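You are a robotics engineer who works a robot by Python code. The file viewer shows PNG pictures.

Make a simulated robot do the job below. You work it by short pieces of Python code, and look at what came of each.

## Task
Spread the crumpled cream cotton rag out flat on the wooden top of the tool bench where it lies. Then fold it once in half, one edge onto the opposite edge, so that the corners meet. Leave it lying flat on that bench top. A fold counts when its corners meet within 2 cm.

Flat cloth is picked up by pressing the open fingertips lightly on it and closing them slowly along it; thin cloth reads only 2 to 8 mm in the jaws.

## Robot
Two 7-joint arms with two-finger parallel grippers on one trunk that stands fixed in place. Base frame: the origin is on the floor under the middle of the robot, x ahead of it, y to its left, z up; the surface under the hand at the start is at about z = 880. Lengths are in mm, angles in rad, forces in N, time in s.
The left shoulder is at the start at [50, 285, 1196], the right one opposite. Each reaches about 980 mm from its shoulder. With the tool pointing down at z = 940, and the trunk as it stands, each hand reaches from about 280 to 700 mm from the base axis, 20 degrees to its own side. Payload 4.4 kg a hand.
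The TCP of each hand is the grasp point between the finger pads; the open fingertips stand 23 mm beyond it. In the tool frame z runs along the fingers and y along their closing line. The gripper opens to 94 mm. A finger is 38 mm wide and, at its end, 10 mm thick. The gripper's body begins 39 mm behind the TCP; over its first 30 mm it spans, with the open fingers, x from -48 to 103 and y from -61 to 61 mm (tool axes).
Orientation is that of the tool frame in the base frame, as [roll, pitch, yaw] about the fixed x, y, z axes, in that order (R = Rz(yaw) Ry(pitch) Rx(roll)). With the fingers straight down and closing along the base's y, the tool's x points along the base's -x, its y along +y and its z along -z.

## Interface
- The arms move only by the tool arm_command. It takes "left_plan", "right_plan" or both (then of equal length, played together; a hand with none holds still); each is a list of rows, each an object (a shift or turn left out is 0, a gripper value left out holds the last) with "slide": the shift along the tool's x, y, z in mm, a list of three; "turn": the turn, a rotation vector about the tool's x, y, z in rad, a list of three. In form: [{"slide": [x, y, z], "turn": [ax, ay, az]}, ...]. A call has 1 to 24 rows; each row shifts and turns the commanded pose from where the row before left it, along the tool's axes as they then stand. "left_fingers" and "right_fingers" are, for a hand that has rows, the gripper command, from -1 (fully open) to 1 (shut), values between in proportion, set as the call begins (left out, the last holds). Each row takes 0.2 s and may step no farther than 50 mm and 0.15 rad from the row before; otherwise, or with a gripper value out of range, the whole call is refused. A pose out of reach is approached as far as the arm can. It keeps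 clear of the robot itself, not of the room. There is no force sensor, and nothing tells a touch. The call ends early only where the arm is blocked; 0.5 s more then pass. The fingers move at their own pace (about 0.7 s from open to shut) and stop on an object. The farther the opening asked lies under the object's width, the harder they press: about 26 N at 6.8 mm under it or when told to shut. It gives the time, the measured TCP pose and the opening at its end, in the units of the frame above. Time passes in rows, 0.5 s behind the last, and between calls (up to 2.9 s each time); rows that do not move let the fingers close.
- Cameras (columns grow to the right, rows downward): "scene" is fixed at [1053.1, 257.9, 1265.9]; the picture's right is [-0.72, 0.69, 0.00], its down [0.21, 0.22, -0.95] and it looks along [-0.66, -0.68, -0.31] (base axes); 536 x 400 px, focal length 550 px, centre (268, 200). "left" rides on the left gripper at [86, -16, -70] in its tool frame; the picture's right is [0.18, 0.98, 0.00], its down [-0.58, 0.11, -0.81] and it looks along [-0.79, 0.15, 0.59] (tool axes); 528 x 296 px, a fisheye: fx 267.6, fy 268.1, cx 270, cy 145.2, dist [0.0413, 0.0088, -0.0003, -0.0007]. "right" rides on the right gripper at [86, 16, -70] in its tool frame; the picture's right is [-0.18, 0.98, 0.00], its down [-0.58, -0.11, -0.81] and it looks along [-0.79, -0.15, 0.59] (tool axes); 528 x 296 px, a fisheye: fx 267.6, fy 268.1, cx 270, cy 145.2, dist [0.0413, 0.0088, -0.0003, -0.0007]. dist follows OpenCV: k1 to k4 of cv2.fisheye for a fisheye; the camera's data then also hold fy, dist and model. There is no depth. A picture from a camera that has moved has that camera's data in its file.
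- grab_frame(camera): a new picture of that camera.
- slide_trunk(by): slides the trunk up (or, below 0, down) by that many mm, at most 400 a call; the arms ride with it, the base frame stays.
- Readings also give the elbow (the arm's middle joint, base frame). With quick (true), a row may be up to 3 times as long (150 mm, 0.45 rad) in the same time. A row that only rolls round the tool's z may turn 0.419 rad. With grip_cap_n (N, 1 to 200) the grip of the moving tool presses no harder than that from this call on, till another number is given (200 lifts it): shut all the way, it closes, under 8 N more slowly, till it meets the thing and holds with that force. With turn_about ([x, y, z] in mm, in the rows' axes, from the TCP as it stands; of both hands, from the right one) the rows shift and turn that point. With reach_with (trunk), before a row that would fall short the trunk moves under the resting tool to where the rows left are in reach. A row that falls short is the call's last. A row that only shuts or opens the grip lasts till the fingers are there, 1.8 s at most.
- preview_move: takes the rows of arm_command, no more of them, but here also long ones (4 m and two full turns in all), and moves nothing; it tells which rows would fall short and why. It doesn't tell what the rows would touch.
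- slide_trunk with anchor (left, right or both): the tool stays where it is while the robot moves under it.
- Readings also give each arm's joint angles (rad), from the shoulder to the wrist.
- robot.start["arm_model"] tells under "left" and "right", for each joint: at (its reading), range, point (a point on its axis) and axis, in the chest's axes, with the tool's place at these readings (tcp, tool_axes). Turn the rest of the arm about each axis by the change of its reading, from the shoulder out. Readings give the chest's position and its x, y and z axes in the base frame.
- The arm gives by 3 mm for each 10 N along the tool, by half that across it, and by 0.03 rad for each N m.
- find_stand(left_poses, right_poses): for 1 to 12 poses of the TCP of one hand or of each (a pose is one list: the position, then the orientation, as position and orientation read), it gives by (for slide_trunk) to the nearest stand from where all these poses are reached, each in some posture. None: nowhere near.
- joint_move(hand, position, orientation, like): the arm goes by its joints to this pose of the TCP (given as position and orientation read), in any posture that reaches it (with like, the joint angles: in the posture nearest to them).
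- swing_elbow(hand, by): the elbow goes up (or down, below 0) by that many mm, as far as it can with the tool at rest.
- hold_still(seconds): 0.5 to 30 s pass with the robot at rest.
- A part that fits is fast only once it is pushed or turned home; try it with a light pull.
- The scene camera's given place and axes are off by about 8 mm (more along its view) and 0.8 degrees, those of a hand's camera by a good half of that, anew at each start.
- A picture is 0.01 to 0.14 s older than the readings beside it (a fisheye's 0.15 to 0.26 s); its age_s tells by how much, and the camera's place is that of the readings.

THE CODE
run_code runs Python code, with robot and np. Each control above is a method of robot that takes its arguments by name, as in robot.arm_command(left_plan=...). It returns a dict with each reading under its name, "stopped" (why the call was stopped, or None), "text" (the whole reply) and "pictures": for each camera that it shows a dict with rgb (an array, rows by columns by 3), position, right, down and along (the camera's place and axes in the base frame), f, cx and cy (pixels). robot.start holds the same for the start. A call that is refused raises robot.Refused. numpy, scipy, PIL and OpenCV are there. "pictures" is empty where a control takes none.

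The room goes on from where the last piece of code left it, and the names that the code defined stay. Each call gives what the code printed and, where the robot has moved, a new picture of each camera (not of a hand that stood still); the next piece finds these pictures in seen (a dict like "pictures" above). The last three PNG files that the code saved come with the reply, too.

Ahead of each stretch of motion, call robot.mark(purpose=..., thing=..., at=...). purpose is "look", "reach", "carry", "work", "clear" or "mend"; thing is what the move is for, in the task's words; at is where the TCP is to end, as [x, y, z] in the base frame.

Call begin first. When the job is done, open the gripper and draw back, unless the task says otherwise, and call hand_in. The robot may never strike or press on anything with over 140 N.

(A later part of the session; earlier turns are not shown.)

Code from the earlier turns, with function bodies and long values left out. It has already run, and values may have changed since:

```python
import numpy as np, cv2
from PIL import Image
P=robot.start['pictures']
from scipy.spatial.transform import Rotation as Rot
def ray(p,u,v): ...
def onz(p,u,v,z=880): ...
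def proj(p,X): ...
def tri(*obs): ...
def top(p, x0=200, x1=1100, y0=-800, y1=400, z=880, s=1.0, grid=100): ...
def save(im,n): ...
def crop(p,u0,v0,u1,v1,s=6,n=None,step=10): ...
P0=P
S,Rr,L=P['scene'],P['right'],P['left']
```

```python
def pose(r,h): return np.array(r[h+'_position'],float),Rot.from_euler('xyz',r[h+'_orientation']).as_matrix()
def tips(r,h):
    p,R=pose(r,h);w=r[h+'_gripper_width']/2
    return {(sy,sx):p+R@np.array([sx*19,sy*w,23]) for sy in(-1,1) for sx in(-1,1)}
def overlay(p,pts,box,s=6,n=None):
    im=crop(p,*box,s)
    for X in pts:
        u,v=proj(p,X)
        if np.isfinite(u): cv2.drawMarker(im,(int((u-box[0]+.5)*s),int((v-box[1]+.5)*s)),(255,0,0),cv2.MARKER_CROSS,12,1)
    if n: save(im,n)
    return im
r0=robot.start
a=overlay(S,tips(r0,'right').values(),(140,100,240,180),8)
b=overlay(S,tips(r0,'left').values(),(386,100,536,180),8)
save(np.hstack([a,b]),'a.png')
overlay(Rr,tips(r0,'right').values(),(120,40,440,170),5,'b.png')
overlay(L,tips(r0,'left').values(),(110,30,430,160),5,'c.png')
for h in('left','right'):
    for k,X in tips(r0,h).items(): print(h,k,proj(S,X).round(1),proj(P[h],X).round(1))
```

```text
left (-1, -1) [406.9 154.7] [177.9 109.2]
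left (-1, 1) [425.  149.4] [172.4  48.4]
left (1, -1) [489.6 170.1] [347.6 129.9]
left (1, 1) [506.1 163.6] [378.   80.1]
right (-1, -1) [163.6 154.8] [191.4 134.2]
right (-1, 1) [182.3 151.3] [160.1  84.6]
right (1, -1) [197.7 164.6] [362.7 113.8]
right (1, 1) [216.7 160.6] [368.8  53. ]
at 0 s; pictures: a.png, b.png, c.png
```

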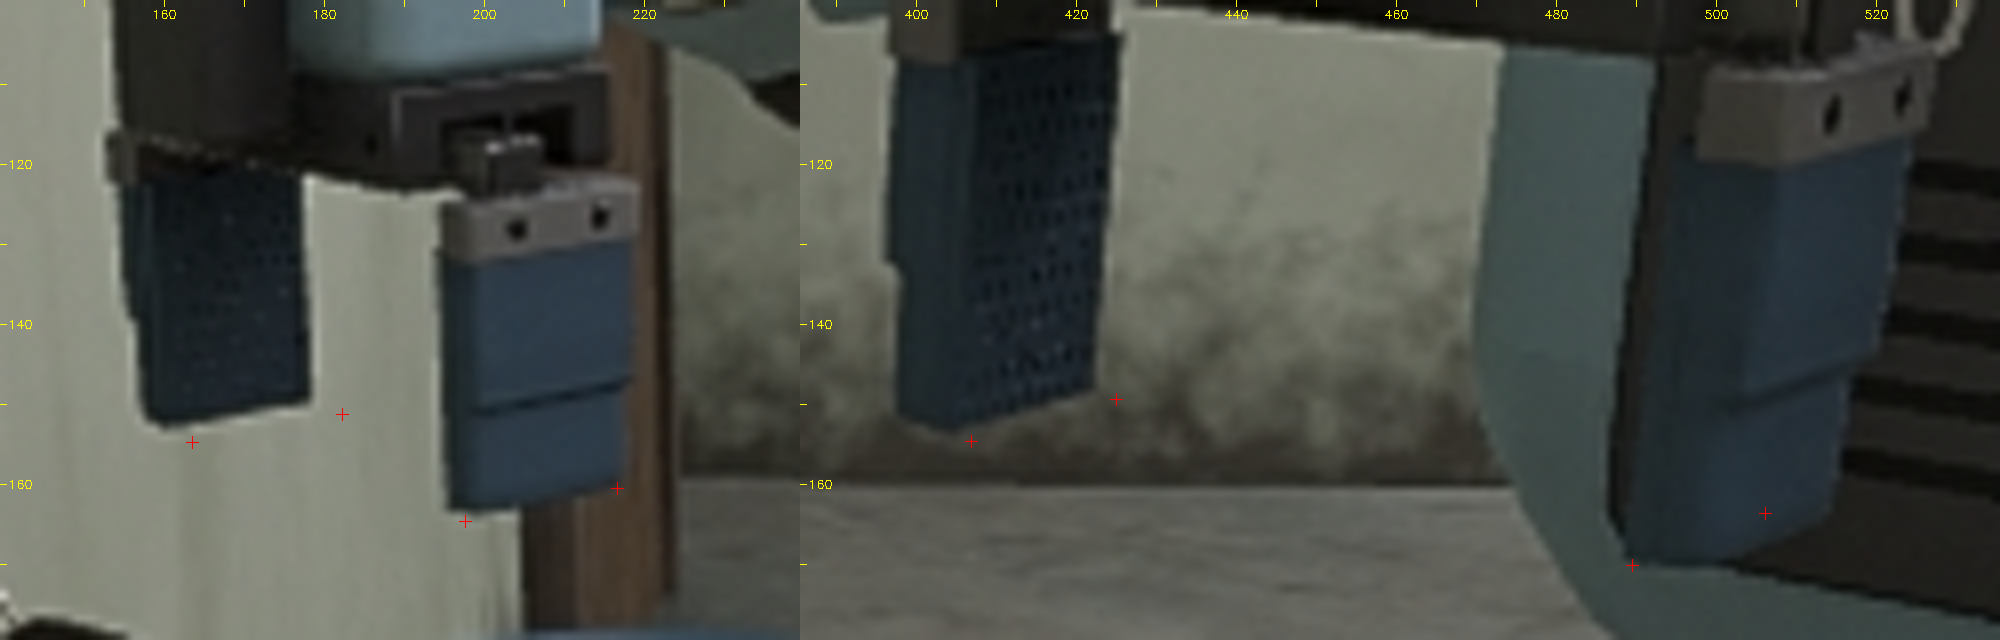

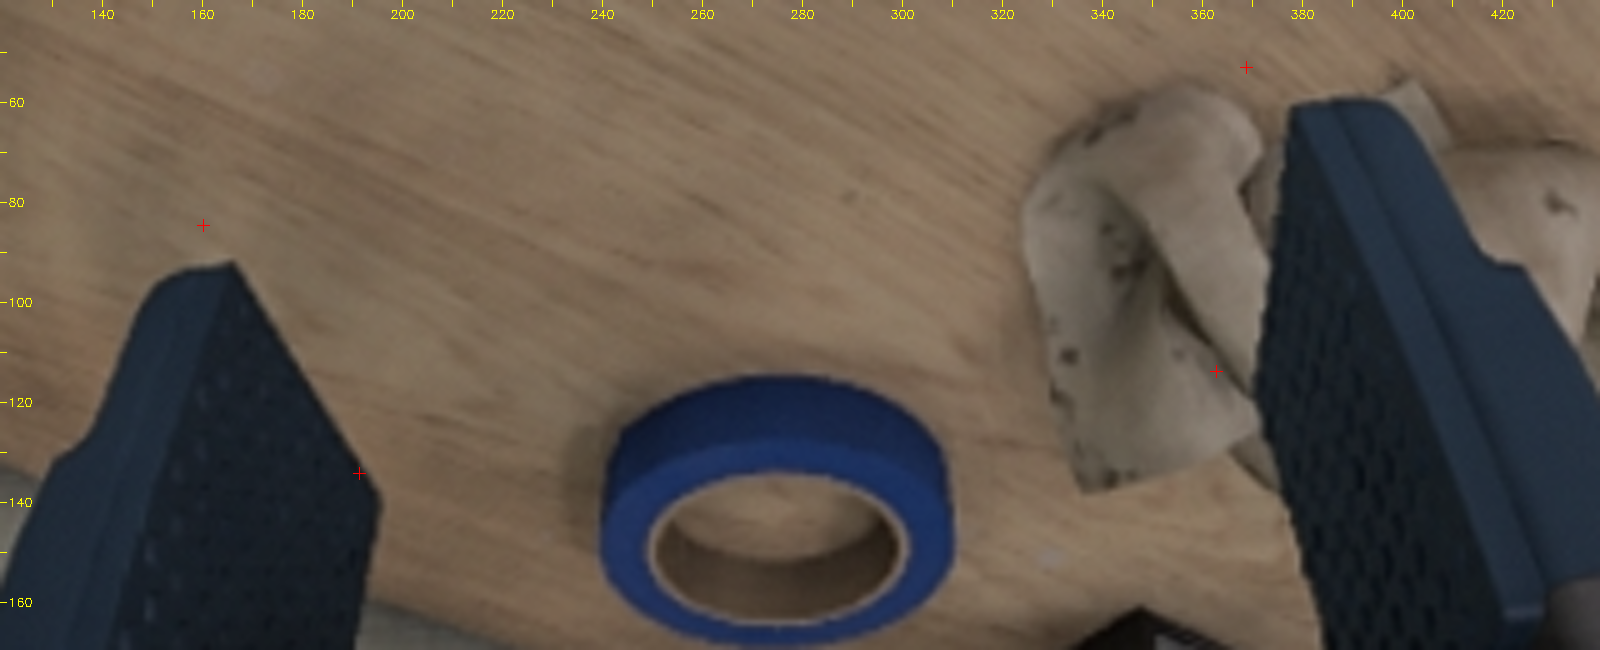

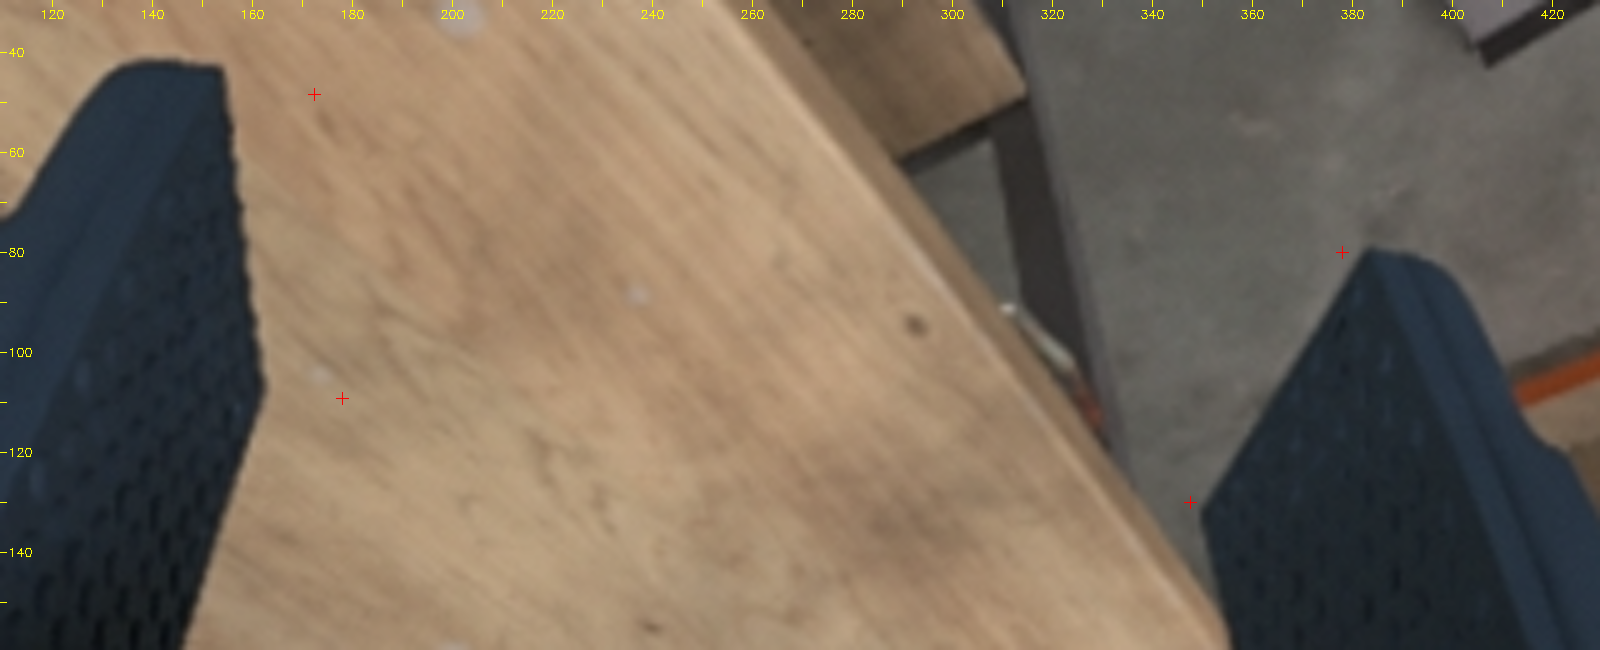

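```python
from scipy.optimize import least_squares
CAL={c:np.zeros(6) for c in('scene','left','right')}; ZT=880.
def fix(p,c,d=None):
    d=CAL[c] if d is None else d
    M=np.array([p['right'],p['down'],p['along']],float).T
    U,_,Vt=np.linalg.svd(M);M=U@Vt
    q=dict(p);q['position']=np.array(p['position'])+M@d[:3]
    M2=M@Rot.from_rotvec(d[3:]).as_matrix()
    q['right'],q['down'],q['along']=M2.T
    return q
KN=[] # cam,pic,X,uv,sigma
tr,tl=tips(r0,'right'),tips(r0,'left')
for k,uv in {(-1,-1):(196,140.5),(-1,1):(166.3,91.5),(1,-1):(370.3,121),(1,1):(377.8,60.7)}.items(): KN.append(('right',P0['right'],tr[k],uv,1.5))
for k,uv in {(-1,-1):(162.7,107),(-1,1):(154,43),(1,-1):(349.7,132),(1,1):(383.5,79)}.items(): KN.append(('left',P0['left'],tl[k],uv,1.5))
for X,uv,s in [(tr[-1,-1],(160.3,153),.7),(tr[-1,1],(178.5,149.7),.7),(tl[-1,-1],(404.3,153.5),.7),(tl[-1,1],(422.3,148.2),.7),(tr[1,-1],(195,163),1.2),(tl[1,-1],(487.5,168.7),1.2)]: KN.append(('scene',P0['scene'],X,uv,s))
def o(c,u,v,PP=None): return (c,(PP or P0)[c],u,v)
PL=[[o('scene',319.6,376),o('left',201.7,32.5)],
    [o('scene',25.5,333),o('left',55.5,110.5),o('right',329.5,151.3)],
    [o('scene',67.7,228.7),o('right',100,93.7)]]
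FR=[[o('scene',90,281.7),o('right',336,138),o('left',29,94)],[o('right',402,55.3),o('left',61.7,33.3)],[o('right',430.5,80),o('left',63.5,53.7)],[o('scene',196,307),o('left',84.5,58),o('right',443,82)]]
def BA(verbose=True):
    global ZT
    cs=('scene','left','right')
    def res(x):
        D={c:x[6*i:6*i+6] for i,c in enumerate(cs)};zt=x[18];r=[];cache={}
        def F(c,p):
            if id(p) not in cache: cache[id(p)]=fix(p,c,D[c])
            return cache[id(p)]
        for c in cs:
            sp,sr=(6,.010) if c=='scene' else (4,.007)
            r+=list(D[c][:3]/np.array([sp,sp,sp*1.6]))+list(D[c][3:]/sr)
        r.append((zt-880)/5)
        for c,p,X,uv,s in KN: r+=list((proj(F(c,p),X)-uv)/s)
        for ob in PL:
            Xs=np.array([onz(F(c,p),u,v,zt) for c,p,u,v in ob]);X=Xs.mean(0)
            for c,p,u,v in ob: r+=list((proj(F(c,p),X)-(u,v))/.7)
        for ob in FR:
            X,_=tri(*[(F(c,p),u,v) for c,p,u,v in ob])
            for c,p,u,v in ob: r+=list((proj(F(c,p),X)-(u,v))/1.)
        return np.array(r)
    x0=np.r_[CAL['scene'],CAL['left'],CAL['right'],ZT]
    s=least_squares(res,x0,loss='soft_l1',f_scale=2.,x_scale=np.r_[[1,1,1,.002,.002,.002]*3,1])
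    for i,c in enumerate(cs): CAL[c]=s.x[6*i:6*i+6]
    ZT=s.x[18]
    if verbose:
        for c in cs: print(c,CAL[c][:3].round(1),np.degrees(CAL[c][3:]).round(2))
        print('ZT',ZT,'rms',np.sqrt(np.mean(s.fun[19:]**2)),'sd z',np.sqrt(np.linalg.inv(s.jac.T@s.jac)[18,18]))
    return s
s=BA();print(s.fun.round(1))
def FX(PP): return {c:fix(p,c) for c,p in PP.items()}
Q=FX(P0)
for ob in FR: print(tri(*[(fix(p,c),u,v) for c,p,u,v in ob]))
print('A',onz(Q['scene'],62.5,368.5,ZT))
```

```text
scene [-0.6 -2.6  1.8] [-0.33  0.34  0.15]
left [ 2.2 -1.5 12.7] [0.24 0.29 0.08]
right [-3.6 -3.3  1. ] [0.15 0.04 0.13]
ZT 879.4823876337417 rms 0.41525563860523307 sd z 1.2608653092024449
[-0.1 -0.4  0.2 -0.6  0.6  0.3  0.6 -0.4  2.   0.6  0.7  0.2 -0.9 -0.8
  0.2  0.4  0.1  0.3 -0.1  0.5  0.2 -0.4  0.  -0.4 -0.4 -0.  -0.   0.5
  2.1  0.1 -0.3 -0.4  0.2 -0.2 -1.1 -0.1  0.4  0.7 -0.   0.1 -0.2  0.2
 -0.3 -0.4  0.2 -0.3  0.2 -0.3 -0.2  0.3  0.1 -0.2 -0.2  0.4  0.2 -0.2
 -0.2 -0.1 -0.   0.  -0.1 -0.2 -0.   0.2  0.3 -0.  -0.4 -0.  -0.2 -0.
  0.2  0.   0.2  0.  -0.2  0.2  0.8 -0.6 -0.1  0.4  0.5]
(array([ 746.5996349 , -410.58257601,  922.42131892]), [0.3, 0.5, 0.7])
(array([ 647.6970239 , -319.02604855,  880.29814476]), [0.3, 0.3])
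(array([ 657.54576582, -294.23352448,  919.63777371]), [0.3, 0.3])
(array([ 672.13252931, -267.19502143,  909.76992679]), [1.0, 1.0, 0.7])
A [ 839.20611734 -306.55021869  879.48238763]
at 0 s; pictures: none, as the robot has not moved
```

```python
from scipy.spatial.transform import Slerp
EA=np.array([1,1,0])/2**.5; EB=np.array([1,-1,0])/2**.5; EZ=np.array([0,0,1.])
def ab(a,b,z=0): return a*EA+b*EB+z*EZ
def toab(X): X=np.asarray(X,float); return np.array([X@EA,X@EB,X[2]]).round(1)
RD=np.array([[-1,0,0],[0,1,0],[0,0,-1.]])
def ori(yaw=0,pitch=0,roll=0):
    # yaw about base z (deg); pitch>0 points fingers toward the side the camera looks; roll>0 points fingers toward tool +y
    return Rot.from_euler('z',yaw,degrees=True).as_matrix()@RD@Rot.from_euler('y',-pitch,degrees=True).as_matrix()@Rot.from_euler('x',-roll,degrees=True).as_matrix()
CMD={h:pose(r0,h) for h in('left','right')}
last=r0
def rows_from(start,poses):
    p,R=start;out=[]
    for q,Qr in poses:
        out.append({'slide':[float(v) for v in R.T@(q-p)],'turn':[float(v) for v in Rot.from_matrix(R.T@Qr).as_rotvec()]});p,R=q,Qr
    return out
def path(start,wps,n,ease=True,smooth=0):
    ps=[start[0]]+[np.array(w[0],float) for w in wps];Rs=[start[1]]+[w[1] for w in wps]
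    d=[max(np.linalg.norm(ps[i+1]-ps[i]),300*Rot.from_matrix(Rs[i].T@Rs[i+1]).magnitude(),1e-3) for i in range(len(wps))]
    s=np.r_[0,np.cumsum(d)]/sum(d);s[-1]=1;t=np.arange(1,n+1)/n
    if ease: t=0.5*t+0.5*(0.5-0.5*np.cos(np.pi*t))
    t=np.clip(t,0,1);sl=Slerp(s,Rot.from_matrix(Rs));ps=np.array(ps)
    return [(np.array([np.interp(x,s,ps[:,k]) for k in range(3)]),sl(x).as_matrix()) for x in t]
def show(r):
    print('t',r.get('time'),'stopped',r['stopped'])
    for h in('left','right'):
        p,R=pose(r,h)
        print(h,p,'ab',toab(p),'err',(p-CMD[h][0]).round(1),round(Rot.from_matrix(R.T@CMD[h][1]).magnitude(),3),'w',r[h+'_gripper_width'],'q',r[h+'_joint angles'],'elb',r[h+'_elbow'])
    print('chest',r['chest position'])
def go(l=None,r=None,lf=None,rf=None,preview=False,**kw):
    global last
    a={}
    if l: a['left_plan']=rows_from(CMD['left'],l)
    if r: a['right_plan']=rows_from(CMD['right'],r)
    if preview:
        x=robot.preview_move(**a);print(x['text']);return x
    if lf is not None:a['left_fingers']=lf
    if rf is not None:a['right_fingers']=rf
    x=robot.arm_command(**a,**kw)
    if l: CMD['left']=l[-1]
    if r: CMD['right']=r[-1]
    last=x;show(x);return x
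print(ori(0,30)[:,2],ori(0,0,30)[:,2])
for name,p,R in [('C0',(650,-315,903),ori(-45,0)),('C25',(640,-305,905),ori(-45,25)),('D25',(740,-260,915),ori(-45,25)),('D35',(740,-260,915),ori(-45,35)),('near',ab(430,500,903),ori(-45))]:
    print(name);go(l=[(np.array(p,float),R)],preview=True)
for name,p,R in [('A',(825,-305,903),ori(-30,0)),('A15',(825,-305,903),ori(-30,15)),('far',ab(430,800,903),ori(-45,15)),('farup',ab(430,800,1200),ori(-45,15))]:
    print(name);go(r=[(np.array(p,float),R)],preview=True)
save(np.hstack([top(Q[c],600,900,-480,-180,ZT,2.2,50) for c in('left','right','scene')]),'a.png')
```

```text
[ 0.5        0.        -0.8660254] [ 0.         0.5       -0.8660254]
C0
left hand would fall short: row 1 (row 1: joint 2 at its end (1 is at the shoulder); short by 90.0 mm and 0.175 rad; no clear posture reaches the last pose from here; with reach_with the robot looks for a place from which the rows are in reach)
C25
every row is in reach
D25
left hand would fall short: row 1 (row 1: joint 2 at its end (1 is at the shoulder); short by 24.0 mm and 0.052 rad; no clear posture reaches the last pose from here; with reach_with the robot looks for a place from which the rows are in reach)
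D35
every row is in reach
near
every row is in reach
A
every row is in reach
A15
every row is in reach
far
every row is in reach
farup
every row is in reach
at 0 s; pictures: scene, a.png
```

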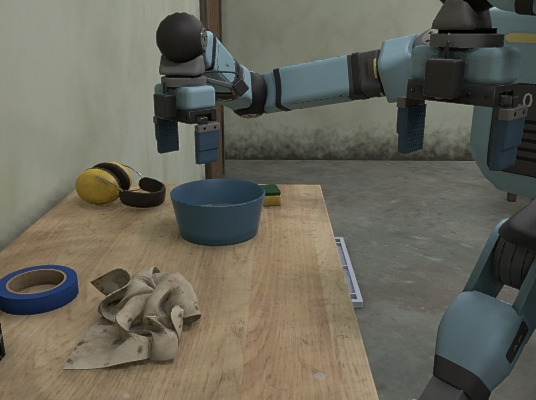

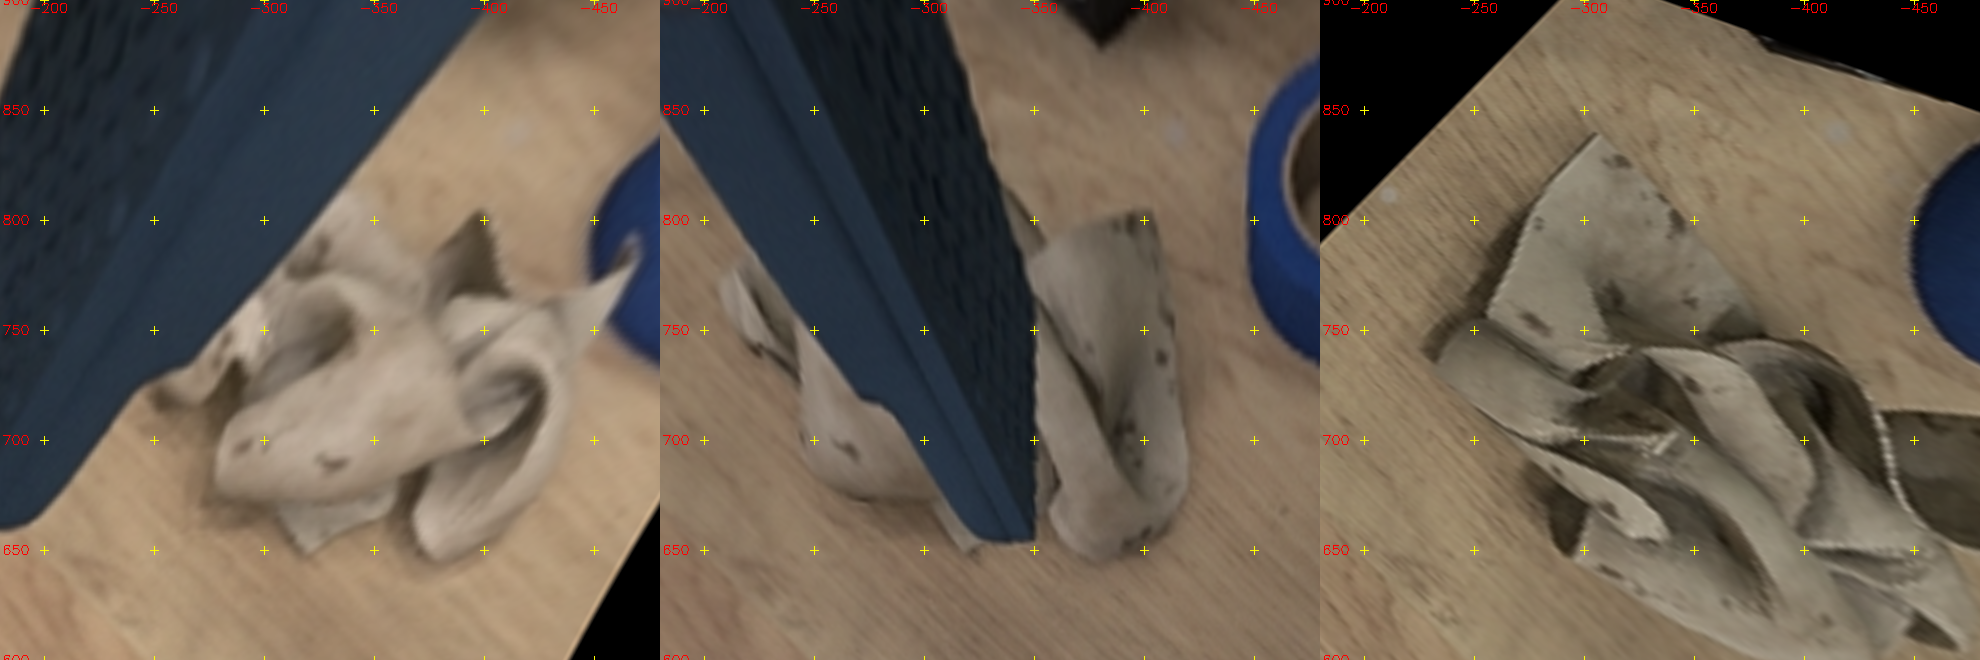

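```python
AM=r0['arm_model']
def fk(h,q,chest=np.array([0,0.9,1196.4]),allp=False):
    m=AM[h];R=np.eye(3);t=np.zeros(3);pts=[]
    for i in range(7):
        pt=np.array(m['point'][i]);ax=np.array(m['axis'][i]);ax=ax/np.linalg.norm(ax)
        pts.append(R@pt+t+chest)
        Ri=cv2.Rodrigues(ax*(q[i]-m['at'][i]))[0]
        t=t+R@(pt-Ri@pt);R=R@Ri
    p=R@np.array(m['tcp'])+t+chest;Rt=R@np.array(m['tool_axes']).T
    return (p,Rt,pts) if allp else (p,Rt)
def ik(h,p,R,q0=None,dz=0):
    m=AM[h];lo,hi=np.array(m['range']).T;lo=lo+.03;hi=hi-.03;lo[3]=.2
    q0=np.clip(m['at'] if q0 is None else q0,lo+1e-3,hi-1e-3);ch=np.array([0,.9,1196.4+dz])
    def f(q):
        a,b=fk(h,q,ch);return np.r_[a-p,300*cv2.Rodrigues(R.T@b)[0].ravel(),.05*(q-q0)]
    s=least_squares(f,q0,bounds=(lo,hi),max_nfev=40)
    return s.x,np.linalg.norm(s.fun[:6])
for h,bs in(('left',(500,550,600,650,700)),('right',(500,650,750,800,850))):
  for pit in(0,25):
    print(h,'pitch',pit,'a=',list(range(100,651,50)))
    for b in bs:
        print(b,[int(ik(h,ab(a,b,903),ori(-45,pit))[1]) for a in range(100,651,50)])
```

```text
left pitch 0 a= [100, 150, 200, 250, 300, 350, 400, 450, 500, 550, 600, 650]
500 [0, 0, 0, 0, 0, 0, 0, 0, 0, 21, 45, 69]
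550 [30, 4, 0, 0, 0, 0, 0, 0, 20, 42, 65, 89]
600 [65, 41, 20, 4, 0, 0, 9, 27, 47, 67, 89, 112]
650 [102, 80, 61, 46, 35, 31, 43, 59, 77, 96, 117, 139]
700 [140, 119, 102, 88, 78, 74, 80, 94, 110, 128, 148, 169]
left pitch 25 a= [100, 150, 200, 250, 300, 350, 400, 450, 500, 550, 600, 650]
500 [0, 0, 0, 0, 0, 0, 0, 0, 0, 0, 15, 38]
550 [0, 0, 0, 0, 0, 0, 0, 0, 0, 8, 30, 54]
600 [18, 0, 0, 0, 0, 0, 0, 0, 6, 27, 49, 72]
650 [54, 29, 7, 0, 0, 0, 0, 12, 31, 51, 73, 95]
700 [91, 68, 48, 33, 22, 16, 27, 43, 60, 80, 100, 122]
right pitch 0 a= [100, 150, 200, 250, 300, 350, 400, 450, 500, 550, 600, 650]
500 [0, 0, 0, 0, 0, 0, 0, 0, 0, 0, 0, 41]
650 [0, 0, 0, 0, 0, 0, 0, 0, 0, 15, 53, 92]
750 [0, 0, 0, 0, 0, 0, 0, 0, 27, 62, 98, 135]
800 [0, 0, 0, 0, 0, 0, 0, 22, 54, 88, 123, 159]
850 [0, 0, 0, 0, 0, 0, 22, 52, 84, 116, 150, 185]
right pitch 25 a= [100, 150, 200, 250, 300, 350, 400, 450, 500, 550, 600, 650]
500 [0, 0, 0, 0, 0, 0, 0, 0, 0, 0, 0, 32]
650 [0, 0, 0, 0, 0, 0, 0, 0, 0, 0, 29, 69]
750 [0, 0, 0, 0, 0, 0, 0, 0, 0, 31, 69, 108]
800 [0, 0, 0, 0, 0, 0, 0, 0, 20, 56, 93, 131]
850 [0, 0, 0, 0, 0, 0, 0, 13, 47, 82, 118, 155]
at 0 s; pictures: none, as the robot has not moved
```

```python
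robot.mark(purpose='reach',thing='cotton rag',at=[float(v) for v in ab(295,560,1010)])
l=path(CMD['left'],[(ab(295,560,1010),ori(-45,0))],9)
r=path(CMD['right'],[((625,-395,1020),ori(0,0))],9)
go(l,r,preview=True)
x=go(l,r)
```

```text
every row is in reach
t 2.4 stopped None
left [ 604.2 -188.8 1012.8] ab [ 293.7  560.7 1012.8] err [-0.4 -1.4  2.8] 0.002 w 94.1 q [1.564, -0.195, -1.618, 1.051, -1.553, 1.527, -2.679] elb [460.5, 184.9, 1190.7]
right [ 624.2 -395.6 1020.9] ab [ 161.6  721.1 1020.9] err [-0.8 -0.6  0.9] 0.002 w 94.0 q [1.14, 0.916, -0.993, 1.651, -1.817, 1.812, -2.515] elb [298.9, -608.1, 1089.6]
chest [-0.7, 0.8, 1194.2]
at 2 s; pictures: scene, right, left
```

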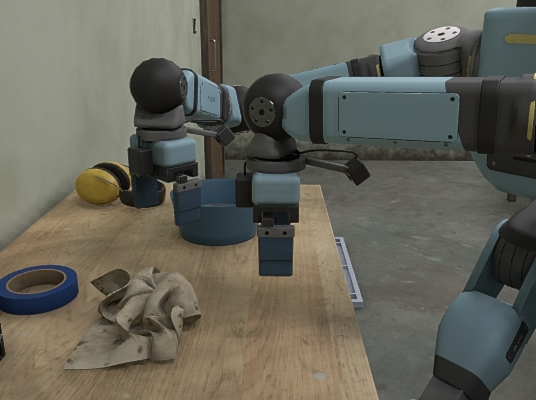

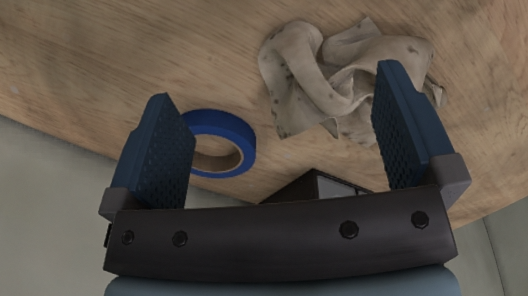

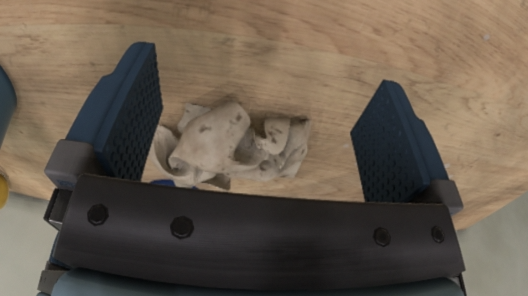

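```python
def snap():
    return {c:robot.grab_frame(camera=c)['pictures'][c] for c in('scene','left','right')}
P1=snap();Q=FX(P1)
def crop(p,u0,v0,u1,v1,s=6,n=None,step=10,rot=False,enh=True):
    im=cv2.resize(p['rgb'][v0:v1,u0:u1],None,fx=s,fy=s,interpolation=cv2.INTER_CUBIC)
    if enh:
        lo,hi=np.percentile(im,[.5,99.8]);im=np.clip((im.astype(float)-lo*.7)/(hi-lo*.7)*245,0,255).astype(np.uint8)
    if rot: im=np.ascontiguousarray(im[::-1,::-1])
    H,W=im.shape[:2]
    for u in range((u0//step+1)*step,u1,step):
        x=int((u-u0+.5)*s);x=W-x if rot else x; cv2.line(im,(x,0),(x,6),(255,255,0),1)
        if u%(2*step)==0: cv2.putText(im,str(u),(x-12,18),0,.4,(255,255,0),1)
    for v in range((v0//step+1)*step,v1,step):
        y=int((v-v0+.5)*s);y=H-y if rot else y; cv2.line(im,(0,y),(6,y),(255,255,0),1)
        if v%(2*step)==0: cv2.putText(im,str(v),(8,y+4),0,.4,(255,255,0),1)
    if n: save(im,n)
    return im
crop(P1['left'],140,85,330,205,8,'a.png',rot=True)
crop(P1['right'],245,0,455,160,7,'b.png',rot=True)
crop(P1['scene'],50,255,215,380,8,'c.png')
```

```text
at 2 s; pictures: a.png, b.png, c.png
```

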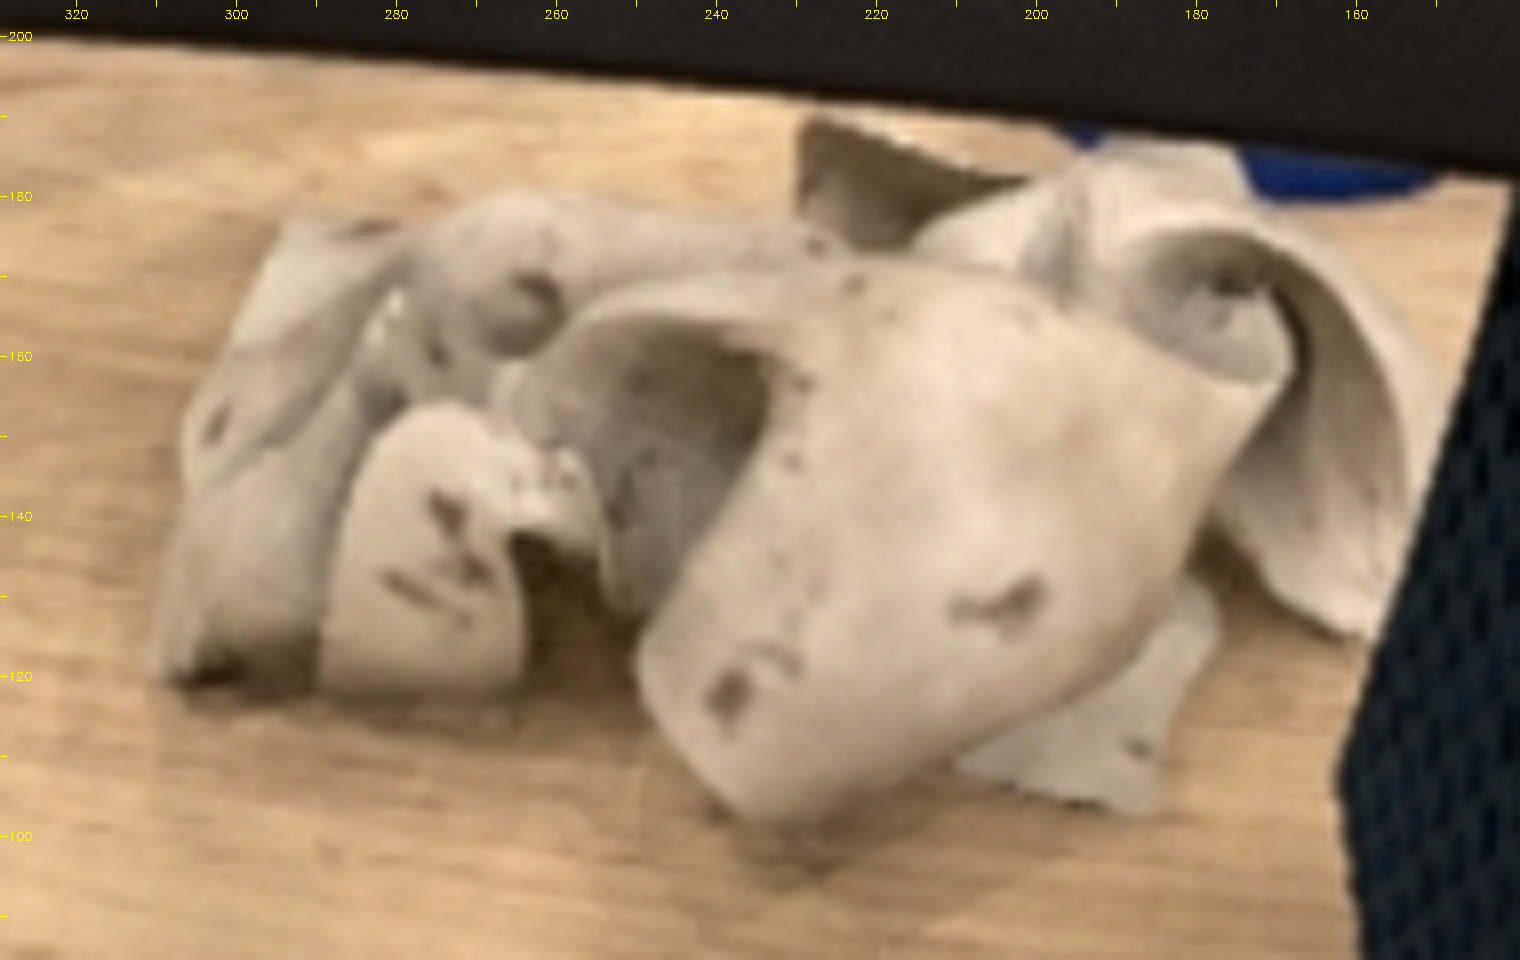

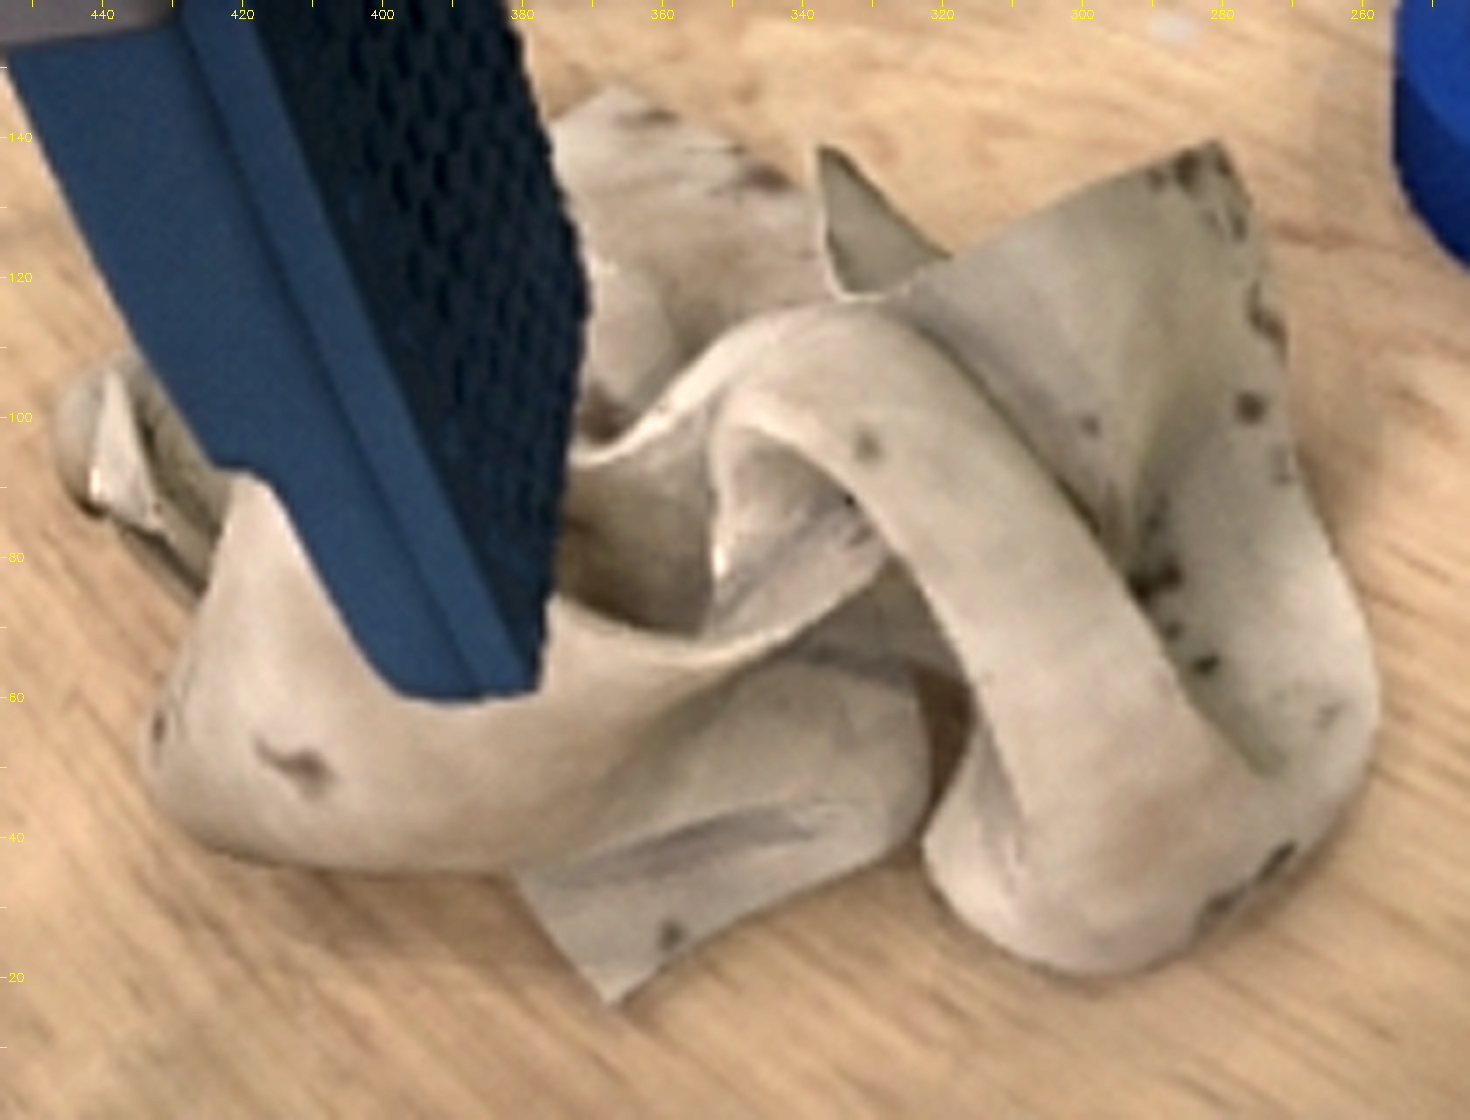

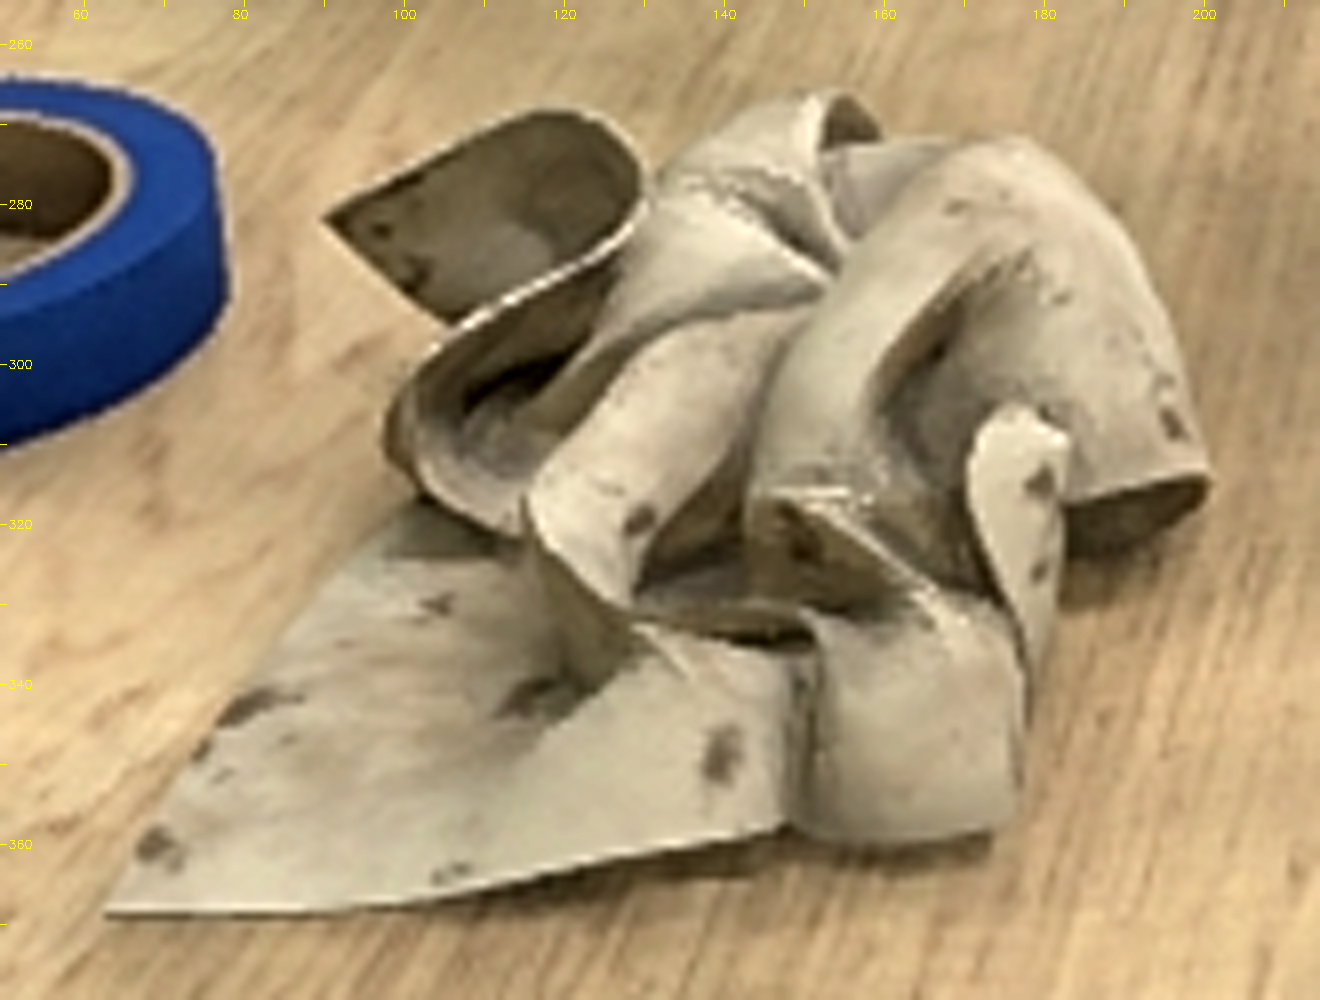

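```python
def dens(pl,n=20):
    pl=np.array(pl,float);return np.vstack([np.linspace(pl[i],pl[i+1],n,endpoint=False) for i in range(len(pl)-1)]+[pl[-1:]])
def curve(p1,c1,p2,c2):
    D=dens(c2)
    for uv in c1:
        best=min((tri((p1,*uv),(p2,*w)) for w in D),key=lambda t:t[1][0])
        print(uv,best[0].round(1),best[1])
Q0=FX(P0)
print('B',tri((Q['scene'],90,281.7),(Q['right'],280.3,139.5),(Q0['right'],336,138),(Q0['left'],29,94)))
print('C',tri((Q['right'],367.3,15.7),(Q['left'],185.5,102.3),(Q0['right'],402,55.3),(Q0['left'],61.7,33.3)))
print('A',tri((Q['right'],366,148),(Q['left'],294,177.5),(Q['scene'],62.5,368.5)))
print('upper edge');curve(Q['scene'],[(96,278.5),(103,275),(110,271),(118,268),(125,270),(129.5,277),(127,283)],Q['right'],[(280.3,139.5),(295,134),(307,129),(319,122.5),(330,117),(335,118),(336.5,125),(337.5,138)])
print('lower edge');curve(Q['scene'],[(95,286.5),(100,291),(105,294.5)],Q['right'],[(280.3,139.5),(276,128),(271.5,112),(269,92),(262,75),(258,62)])
print('spot',tri((Q['scene'],97.3,283.3),(Q['right'],285,133.5)),tri((Q['right'],276,101),(Q0['right'],333,110.5)))
```

```text
B (array([ 746.86103474, -410.66490157,  922.77509102]), [0.7, 1.3, 0.9, 0.3])
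C (array([ 648.04161439, -319.49665962,  880.6806514 ]), [0.4, 1.0, 0.4, 0.9])
A (array([ 841.34652429, -304.63004419,  882.00465452]), [1.5, 1.3, 1.5])
upper edge
(96, 278.5) [ 740.3 -403.6  927.5] [0.1, 0.1]
(103, 275) [ 732.3 -397.9  932.1] [0.1, 0.1]
(110, 271) [ 724.  -392.8  937.2] [0.0, 0.0]
(118, 268) [ 715.5 -385.4  941.5] [0.0, 0.0]
(125, 270) [ 710.7 -375.2  940.3] [0.1, 0.1]
(129.5, 277) [ 711.4 -363.4  934.1] [0.1, 0.1]
(127, 283) [ 718.2 -359.1  928.9] [0.0, 0.0]
lower edge
(95, 286.5) [ 737.7 -414.9  910.2] [0.1, 0.1]
(100, 291) [ 730.3 -416.8  899.8] [0.1, 0.1]
(105, 294.5) [ 723.1 -416.9  891.4] [0.1, 0.1]
spot (array([ 740.13967795, -404.33641944,  921.06840862]), [1.7, 1.7]) (array([ 723.43685972, -410.68491308,  892.42658473]), [0.8, 0.8])
at 2 s; pictures: none, as the robot has not moved
```

```python
def fw(w): return float(np.clip(1-w/47.,-1,1))
Btip=np.array([746.9,-410.7,922.8])
Rg=ori(-26,-20,-10)
pg=Btip-Rg@np.array([-12,-2,-4])
for X in [Btip,(732.3,-397.9,932.1),(724,-392.8,937.2),(715.5,-385.4,941.5),(710.7,-375.2,940.3),(718.2,-359.1,928.9),(730.3,-416.8,899.8),(723.1,-416.9,891.4),(764,-367,908)]: print((Rg.T@(np.array(X)-pg)).round(1))
print(pg)
robot.mark(purpose='reach',thing='corner of the cotton rag',at=[float(v) for v in pg])
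pre=pg-Rg[:,2]*65
r=path(CMD['right'],[(pre+np.array([-25,0,14]),Rg),(pre+Rg[:,2]*12,Rg),(pg,Rg)],12)
x=go(r=r,preview=True)
if 'every row' in x['text']: x=go(r=r,rf=fw(36))
```

```text
[-12.  -2.  -4.]
[ 8.8  2.6 -7.2]
[19.6  3.3 -8.8]
[31.3  6.1 -9.6]
[39.2 13.8 -6.8]
[35.6 33.2  0.8]
[ -8.4 -10.1  23.6]
[ -5.2 -11.5  34.1]
[-13.5  46.7   2.8]
[ 736.0061488  -403.96812092  922.87622358]
every row is in reach
t 5.2 stopped None
left [ 604.7 -189.2 1012.9] ab [ 293.8  561.4 1012.9] err [ 0.1 -1.8  2.9] 0.006 w 94.1 q [1.564, -0.195, -1.62, 1.051, -1.555, 1.525, -2.679] elb [460.5, 184.9, 1190.7]
right [ 737.5 -403.7  924.6] ab [236.  807.  924.6] err [1.5 0.3 1.7] 0.004 w 36.3 q [1.396, 0.557, -1.536, 0.829, -1.548, 1.803, -2.44] elb [412.7, -491.2, 1132.9]
chest [0.3, -0.7, 1195.7]
at 5 s; pictures: scene, right
```

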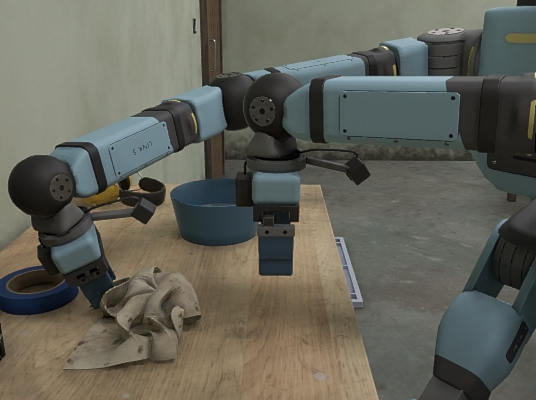

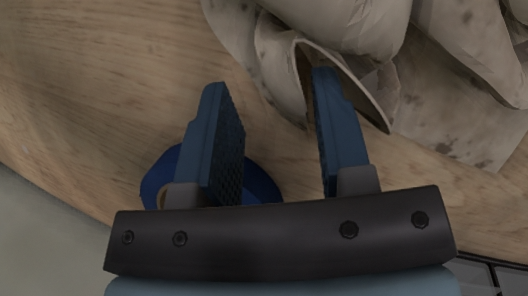

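```python
P2=snap();Q=FX(P2)
crop(P2['right'],170,0,450,190,5,'b.png',rot=True)
crop(P2['scene'],40,240,215,380,8,'c.png')
```

```text
at 6 s; pictures: b.png, c.png
```

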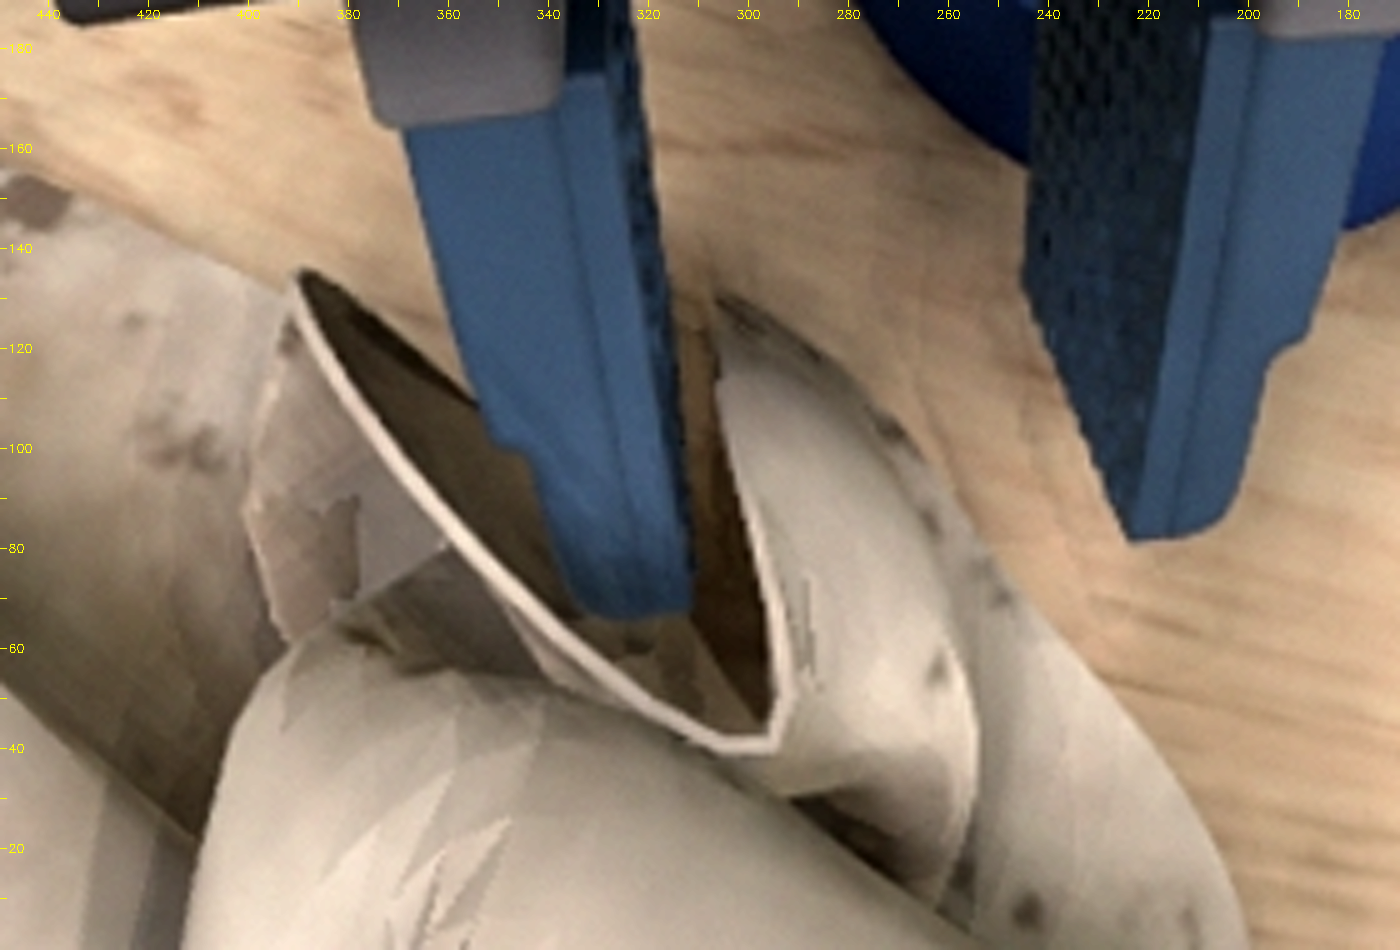

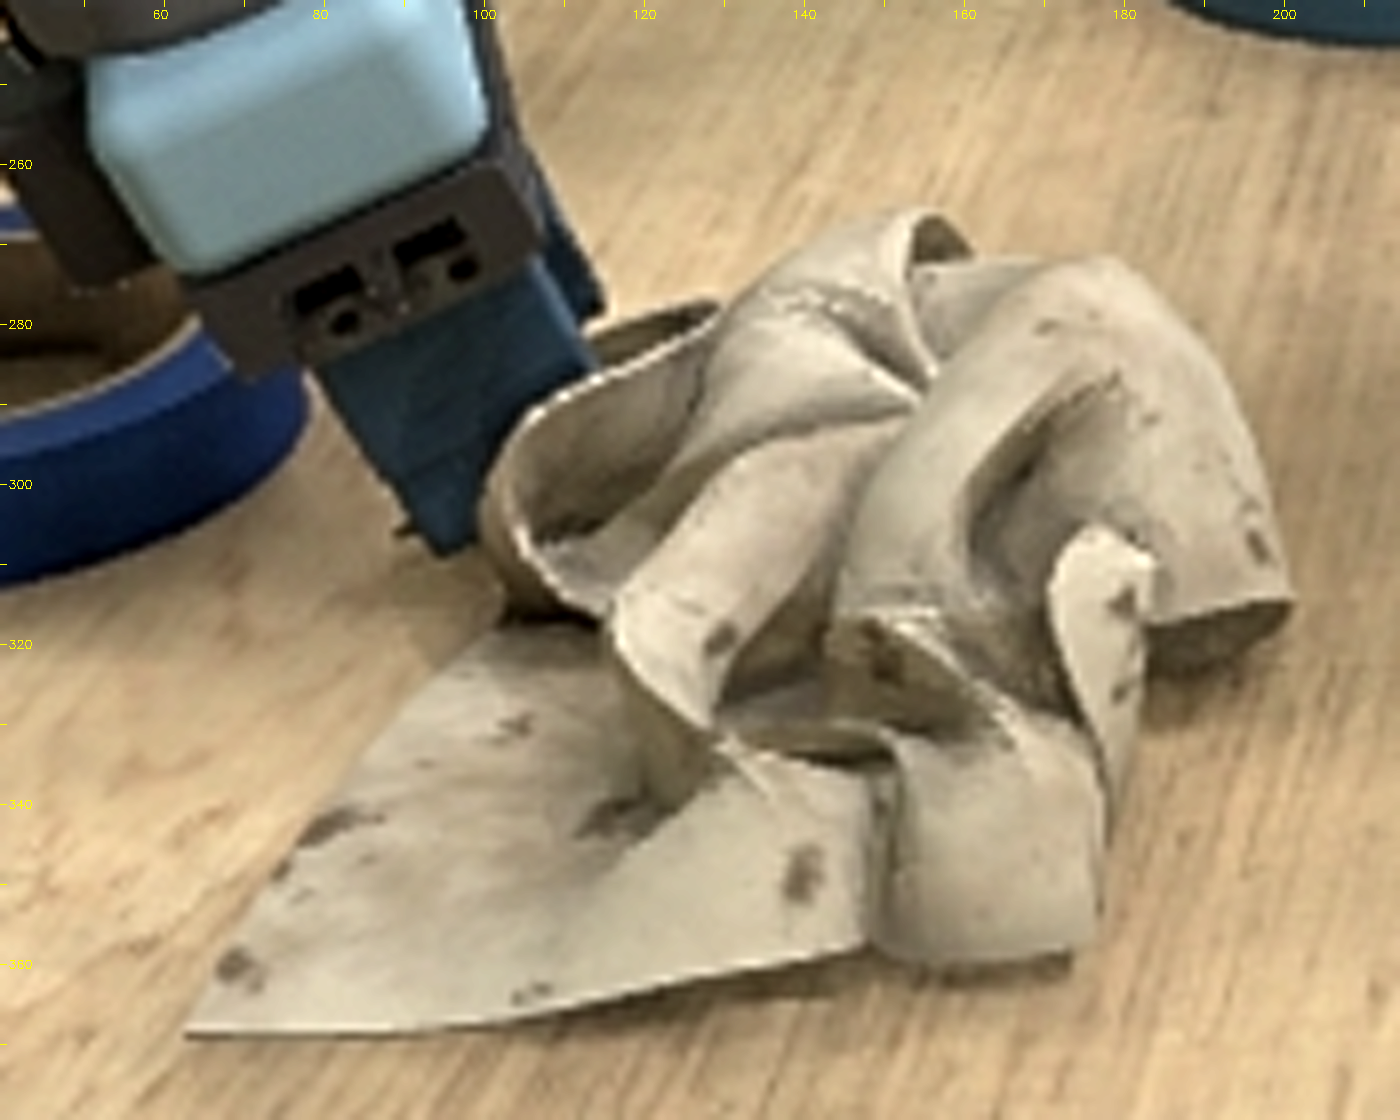

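```python
def cur():
    return robot.grab_frame(camera='scene')
g=cur();print(g.keys());
pr,Rr_=pose(last,'right')
def tl_(X,h='right',r=None):
    p,R=pose(r or last,h);return (R.T@(np.array(X)-p)).round(1)
X,e=tri((Q['scene'],88.5,306),(Q['right'],306.5,131));print('tip',X,e,tl_(X))
for uv in [(114,280.5),(120,278.5),(127,277.3),(129.5,279)]:
    best=min((tri((Q['scene'],*uv),(Q['right'],*w)) for w in dens([(306,120),(303,100),(297,75),(294,52),(296,41),(305,41),(320,48)])),key=lambda t:t[1][0]);print(uv,best[0].round(1),best[1],tl_(best[0]))
for uv in [(124,281.5),(115,285.5),(106,290.5),(102,298)]:
    best=min((tri((Q['scene'],*uv),(Q['right'],*w)) for w in dens([(305,41),(320,48),(345,68),(365,90),(380,111),(389,132)])),key=lambda t:t[1][0]);print(uv,best[0].round(1),best[1],tl_(best[0]))
for uv in [(285,119),(270,104),(258,86),(246,70)]: X=onz(Q['right'],*uv,882);print(uv,X.round(1),tl_(X))
for k,X in tips(last,'right').items(): print(k,X.round(1),proj(Q['right'],X).round(1),proj(Q['scene'],X).round(1))
```

```text
dict_keys(['stopped', 'text', 'taken', 'pictures'])
tip [ 754.60908224 -403.74351371  889.75925693] [1.0, 1.0] [-26.3  12.1  25.8]
(114, 280.5) [ 724.2 -383.7  926. ] [0.1, 0.1] [19.9 13.   3.5]
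(120, 278.5) [ 716.3 -381.   927.2] [0.0, 0.0] [28.2 12.3  5.3]
(127, 277.3) [ 707.5 -377.4  927.3] [0.1, 0.1] [37.1 12.3  8.5]
(129.5, 279) [ 704.8 -375.5  924.4] [0.0, 0.0] [39.2 13.4 12.2]
(124, 281.5) [ 719.3 -364.8  929.4] [0.0, 0.0] [33.1 27.8  1.9]
(115, 285.5) [ 735.1 -360.8  930.5] [0.0, 0.0] [21.7 37.2 -5.1]
(106, 290.5) [ 748.2 -360.8  927.7] [0.4, 0.4] [ 9.6 42.6 -7.4]
(102, 298) [ 754.3 -361.5  918.5] [0.6, 0.6] [ 1.  45.8 -1.2]
(285, 119) [ 745.5 -413.3  882. ] [-25.2   1.2  36.6]
(270, 104) [ 733.7 -416.   882. ] [-16.3  -5.7  41. ]
(258, 86) [ 721.5 -416.1  882. ] [ -6.  -10.3  45.6]
(246, 70) [ 710.7 -416.7  882. ] [  2.9 -15.   49.7]
(-1, -1) [ 738.1 -428.3  899.8] [247.8 135.2] [ 91. 290.]
(-1, 1) [ 705.9 -412.7  912.7] [225.7  80.4] [115.9 278.3]
(1, -1) [ 751.7 -395.2  893.9] [317.  126.8] [ 93.7 305.2]
(1, 1) [ 719.6 -379.6  906.8] [311.6  67.4] [119.6 292.9]
at 6 s; pictures: none, as the robot has not moved
```

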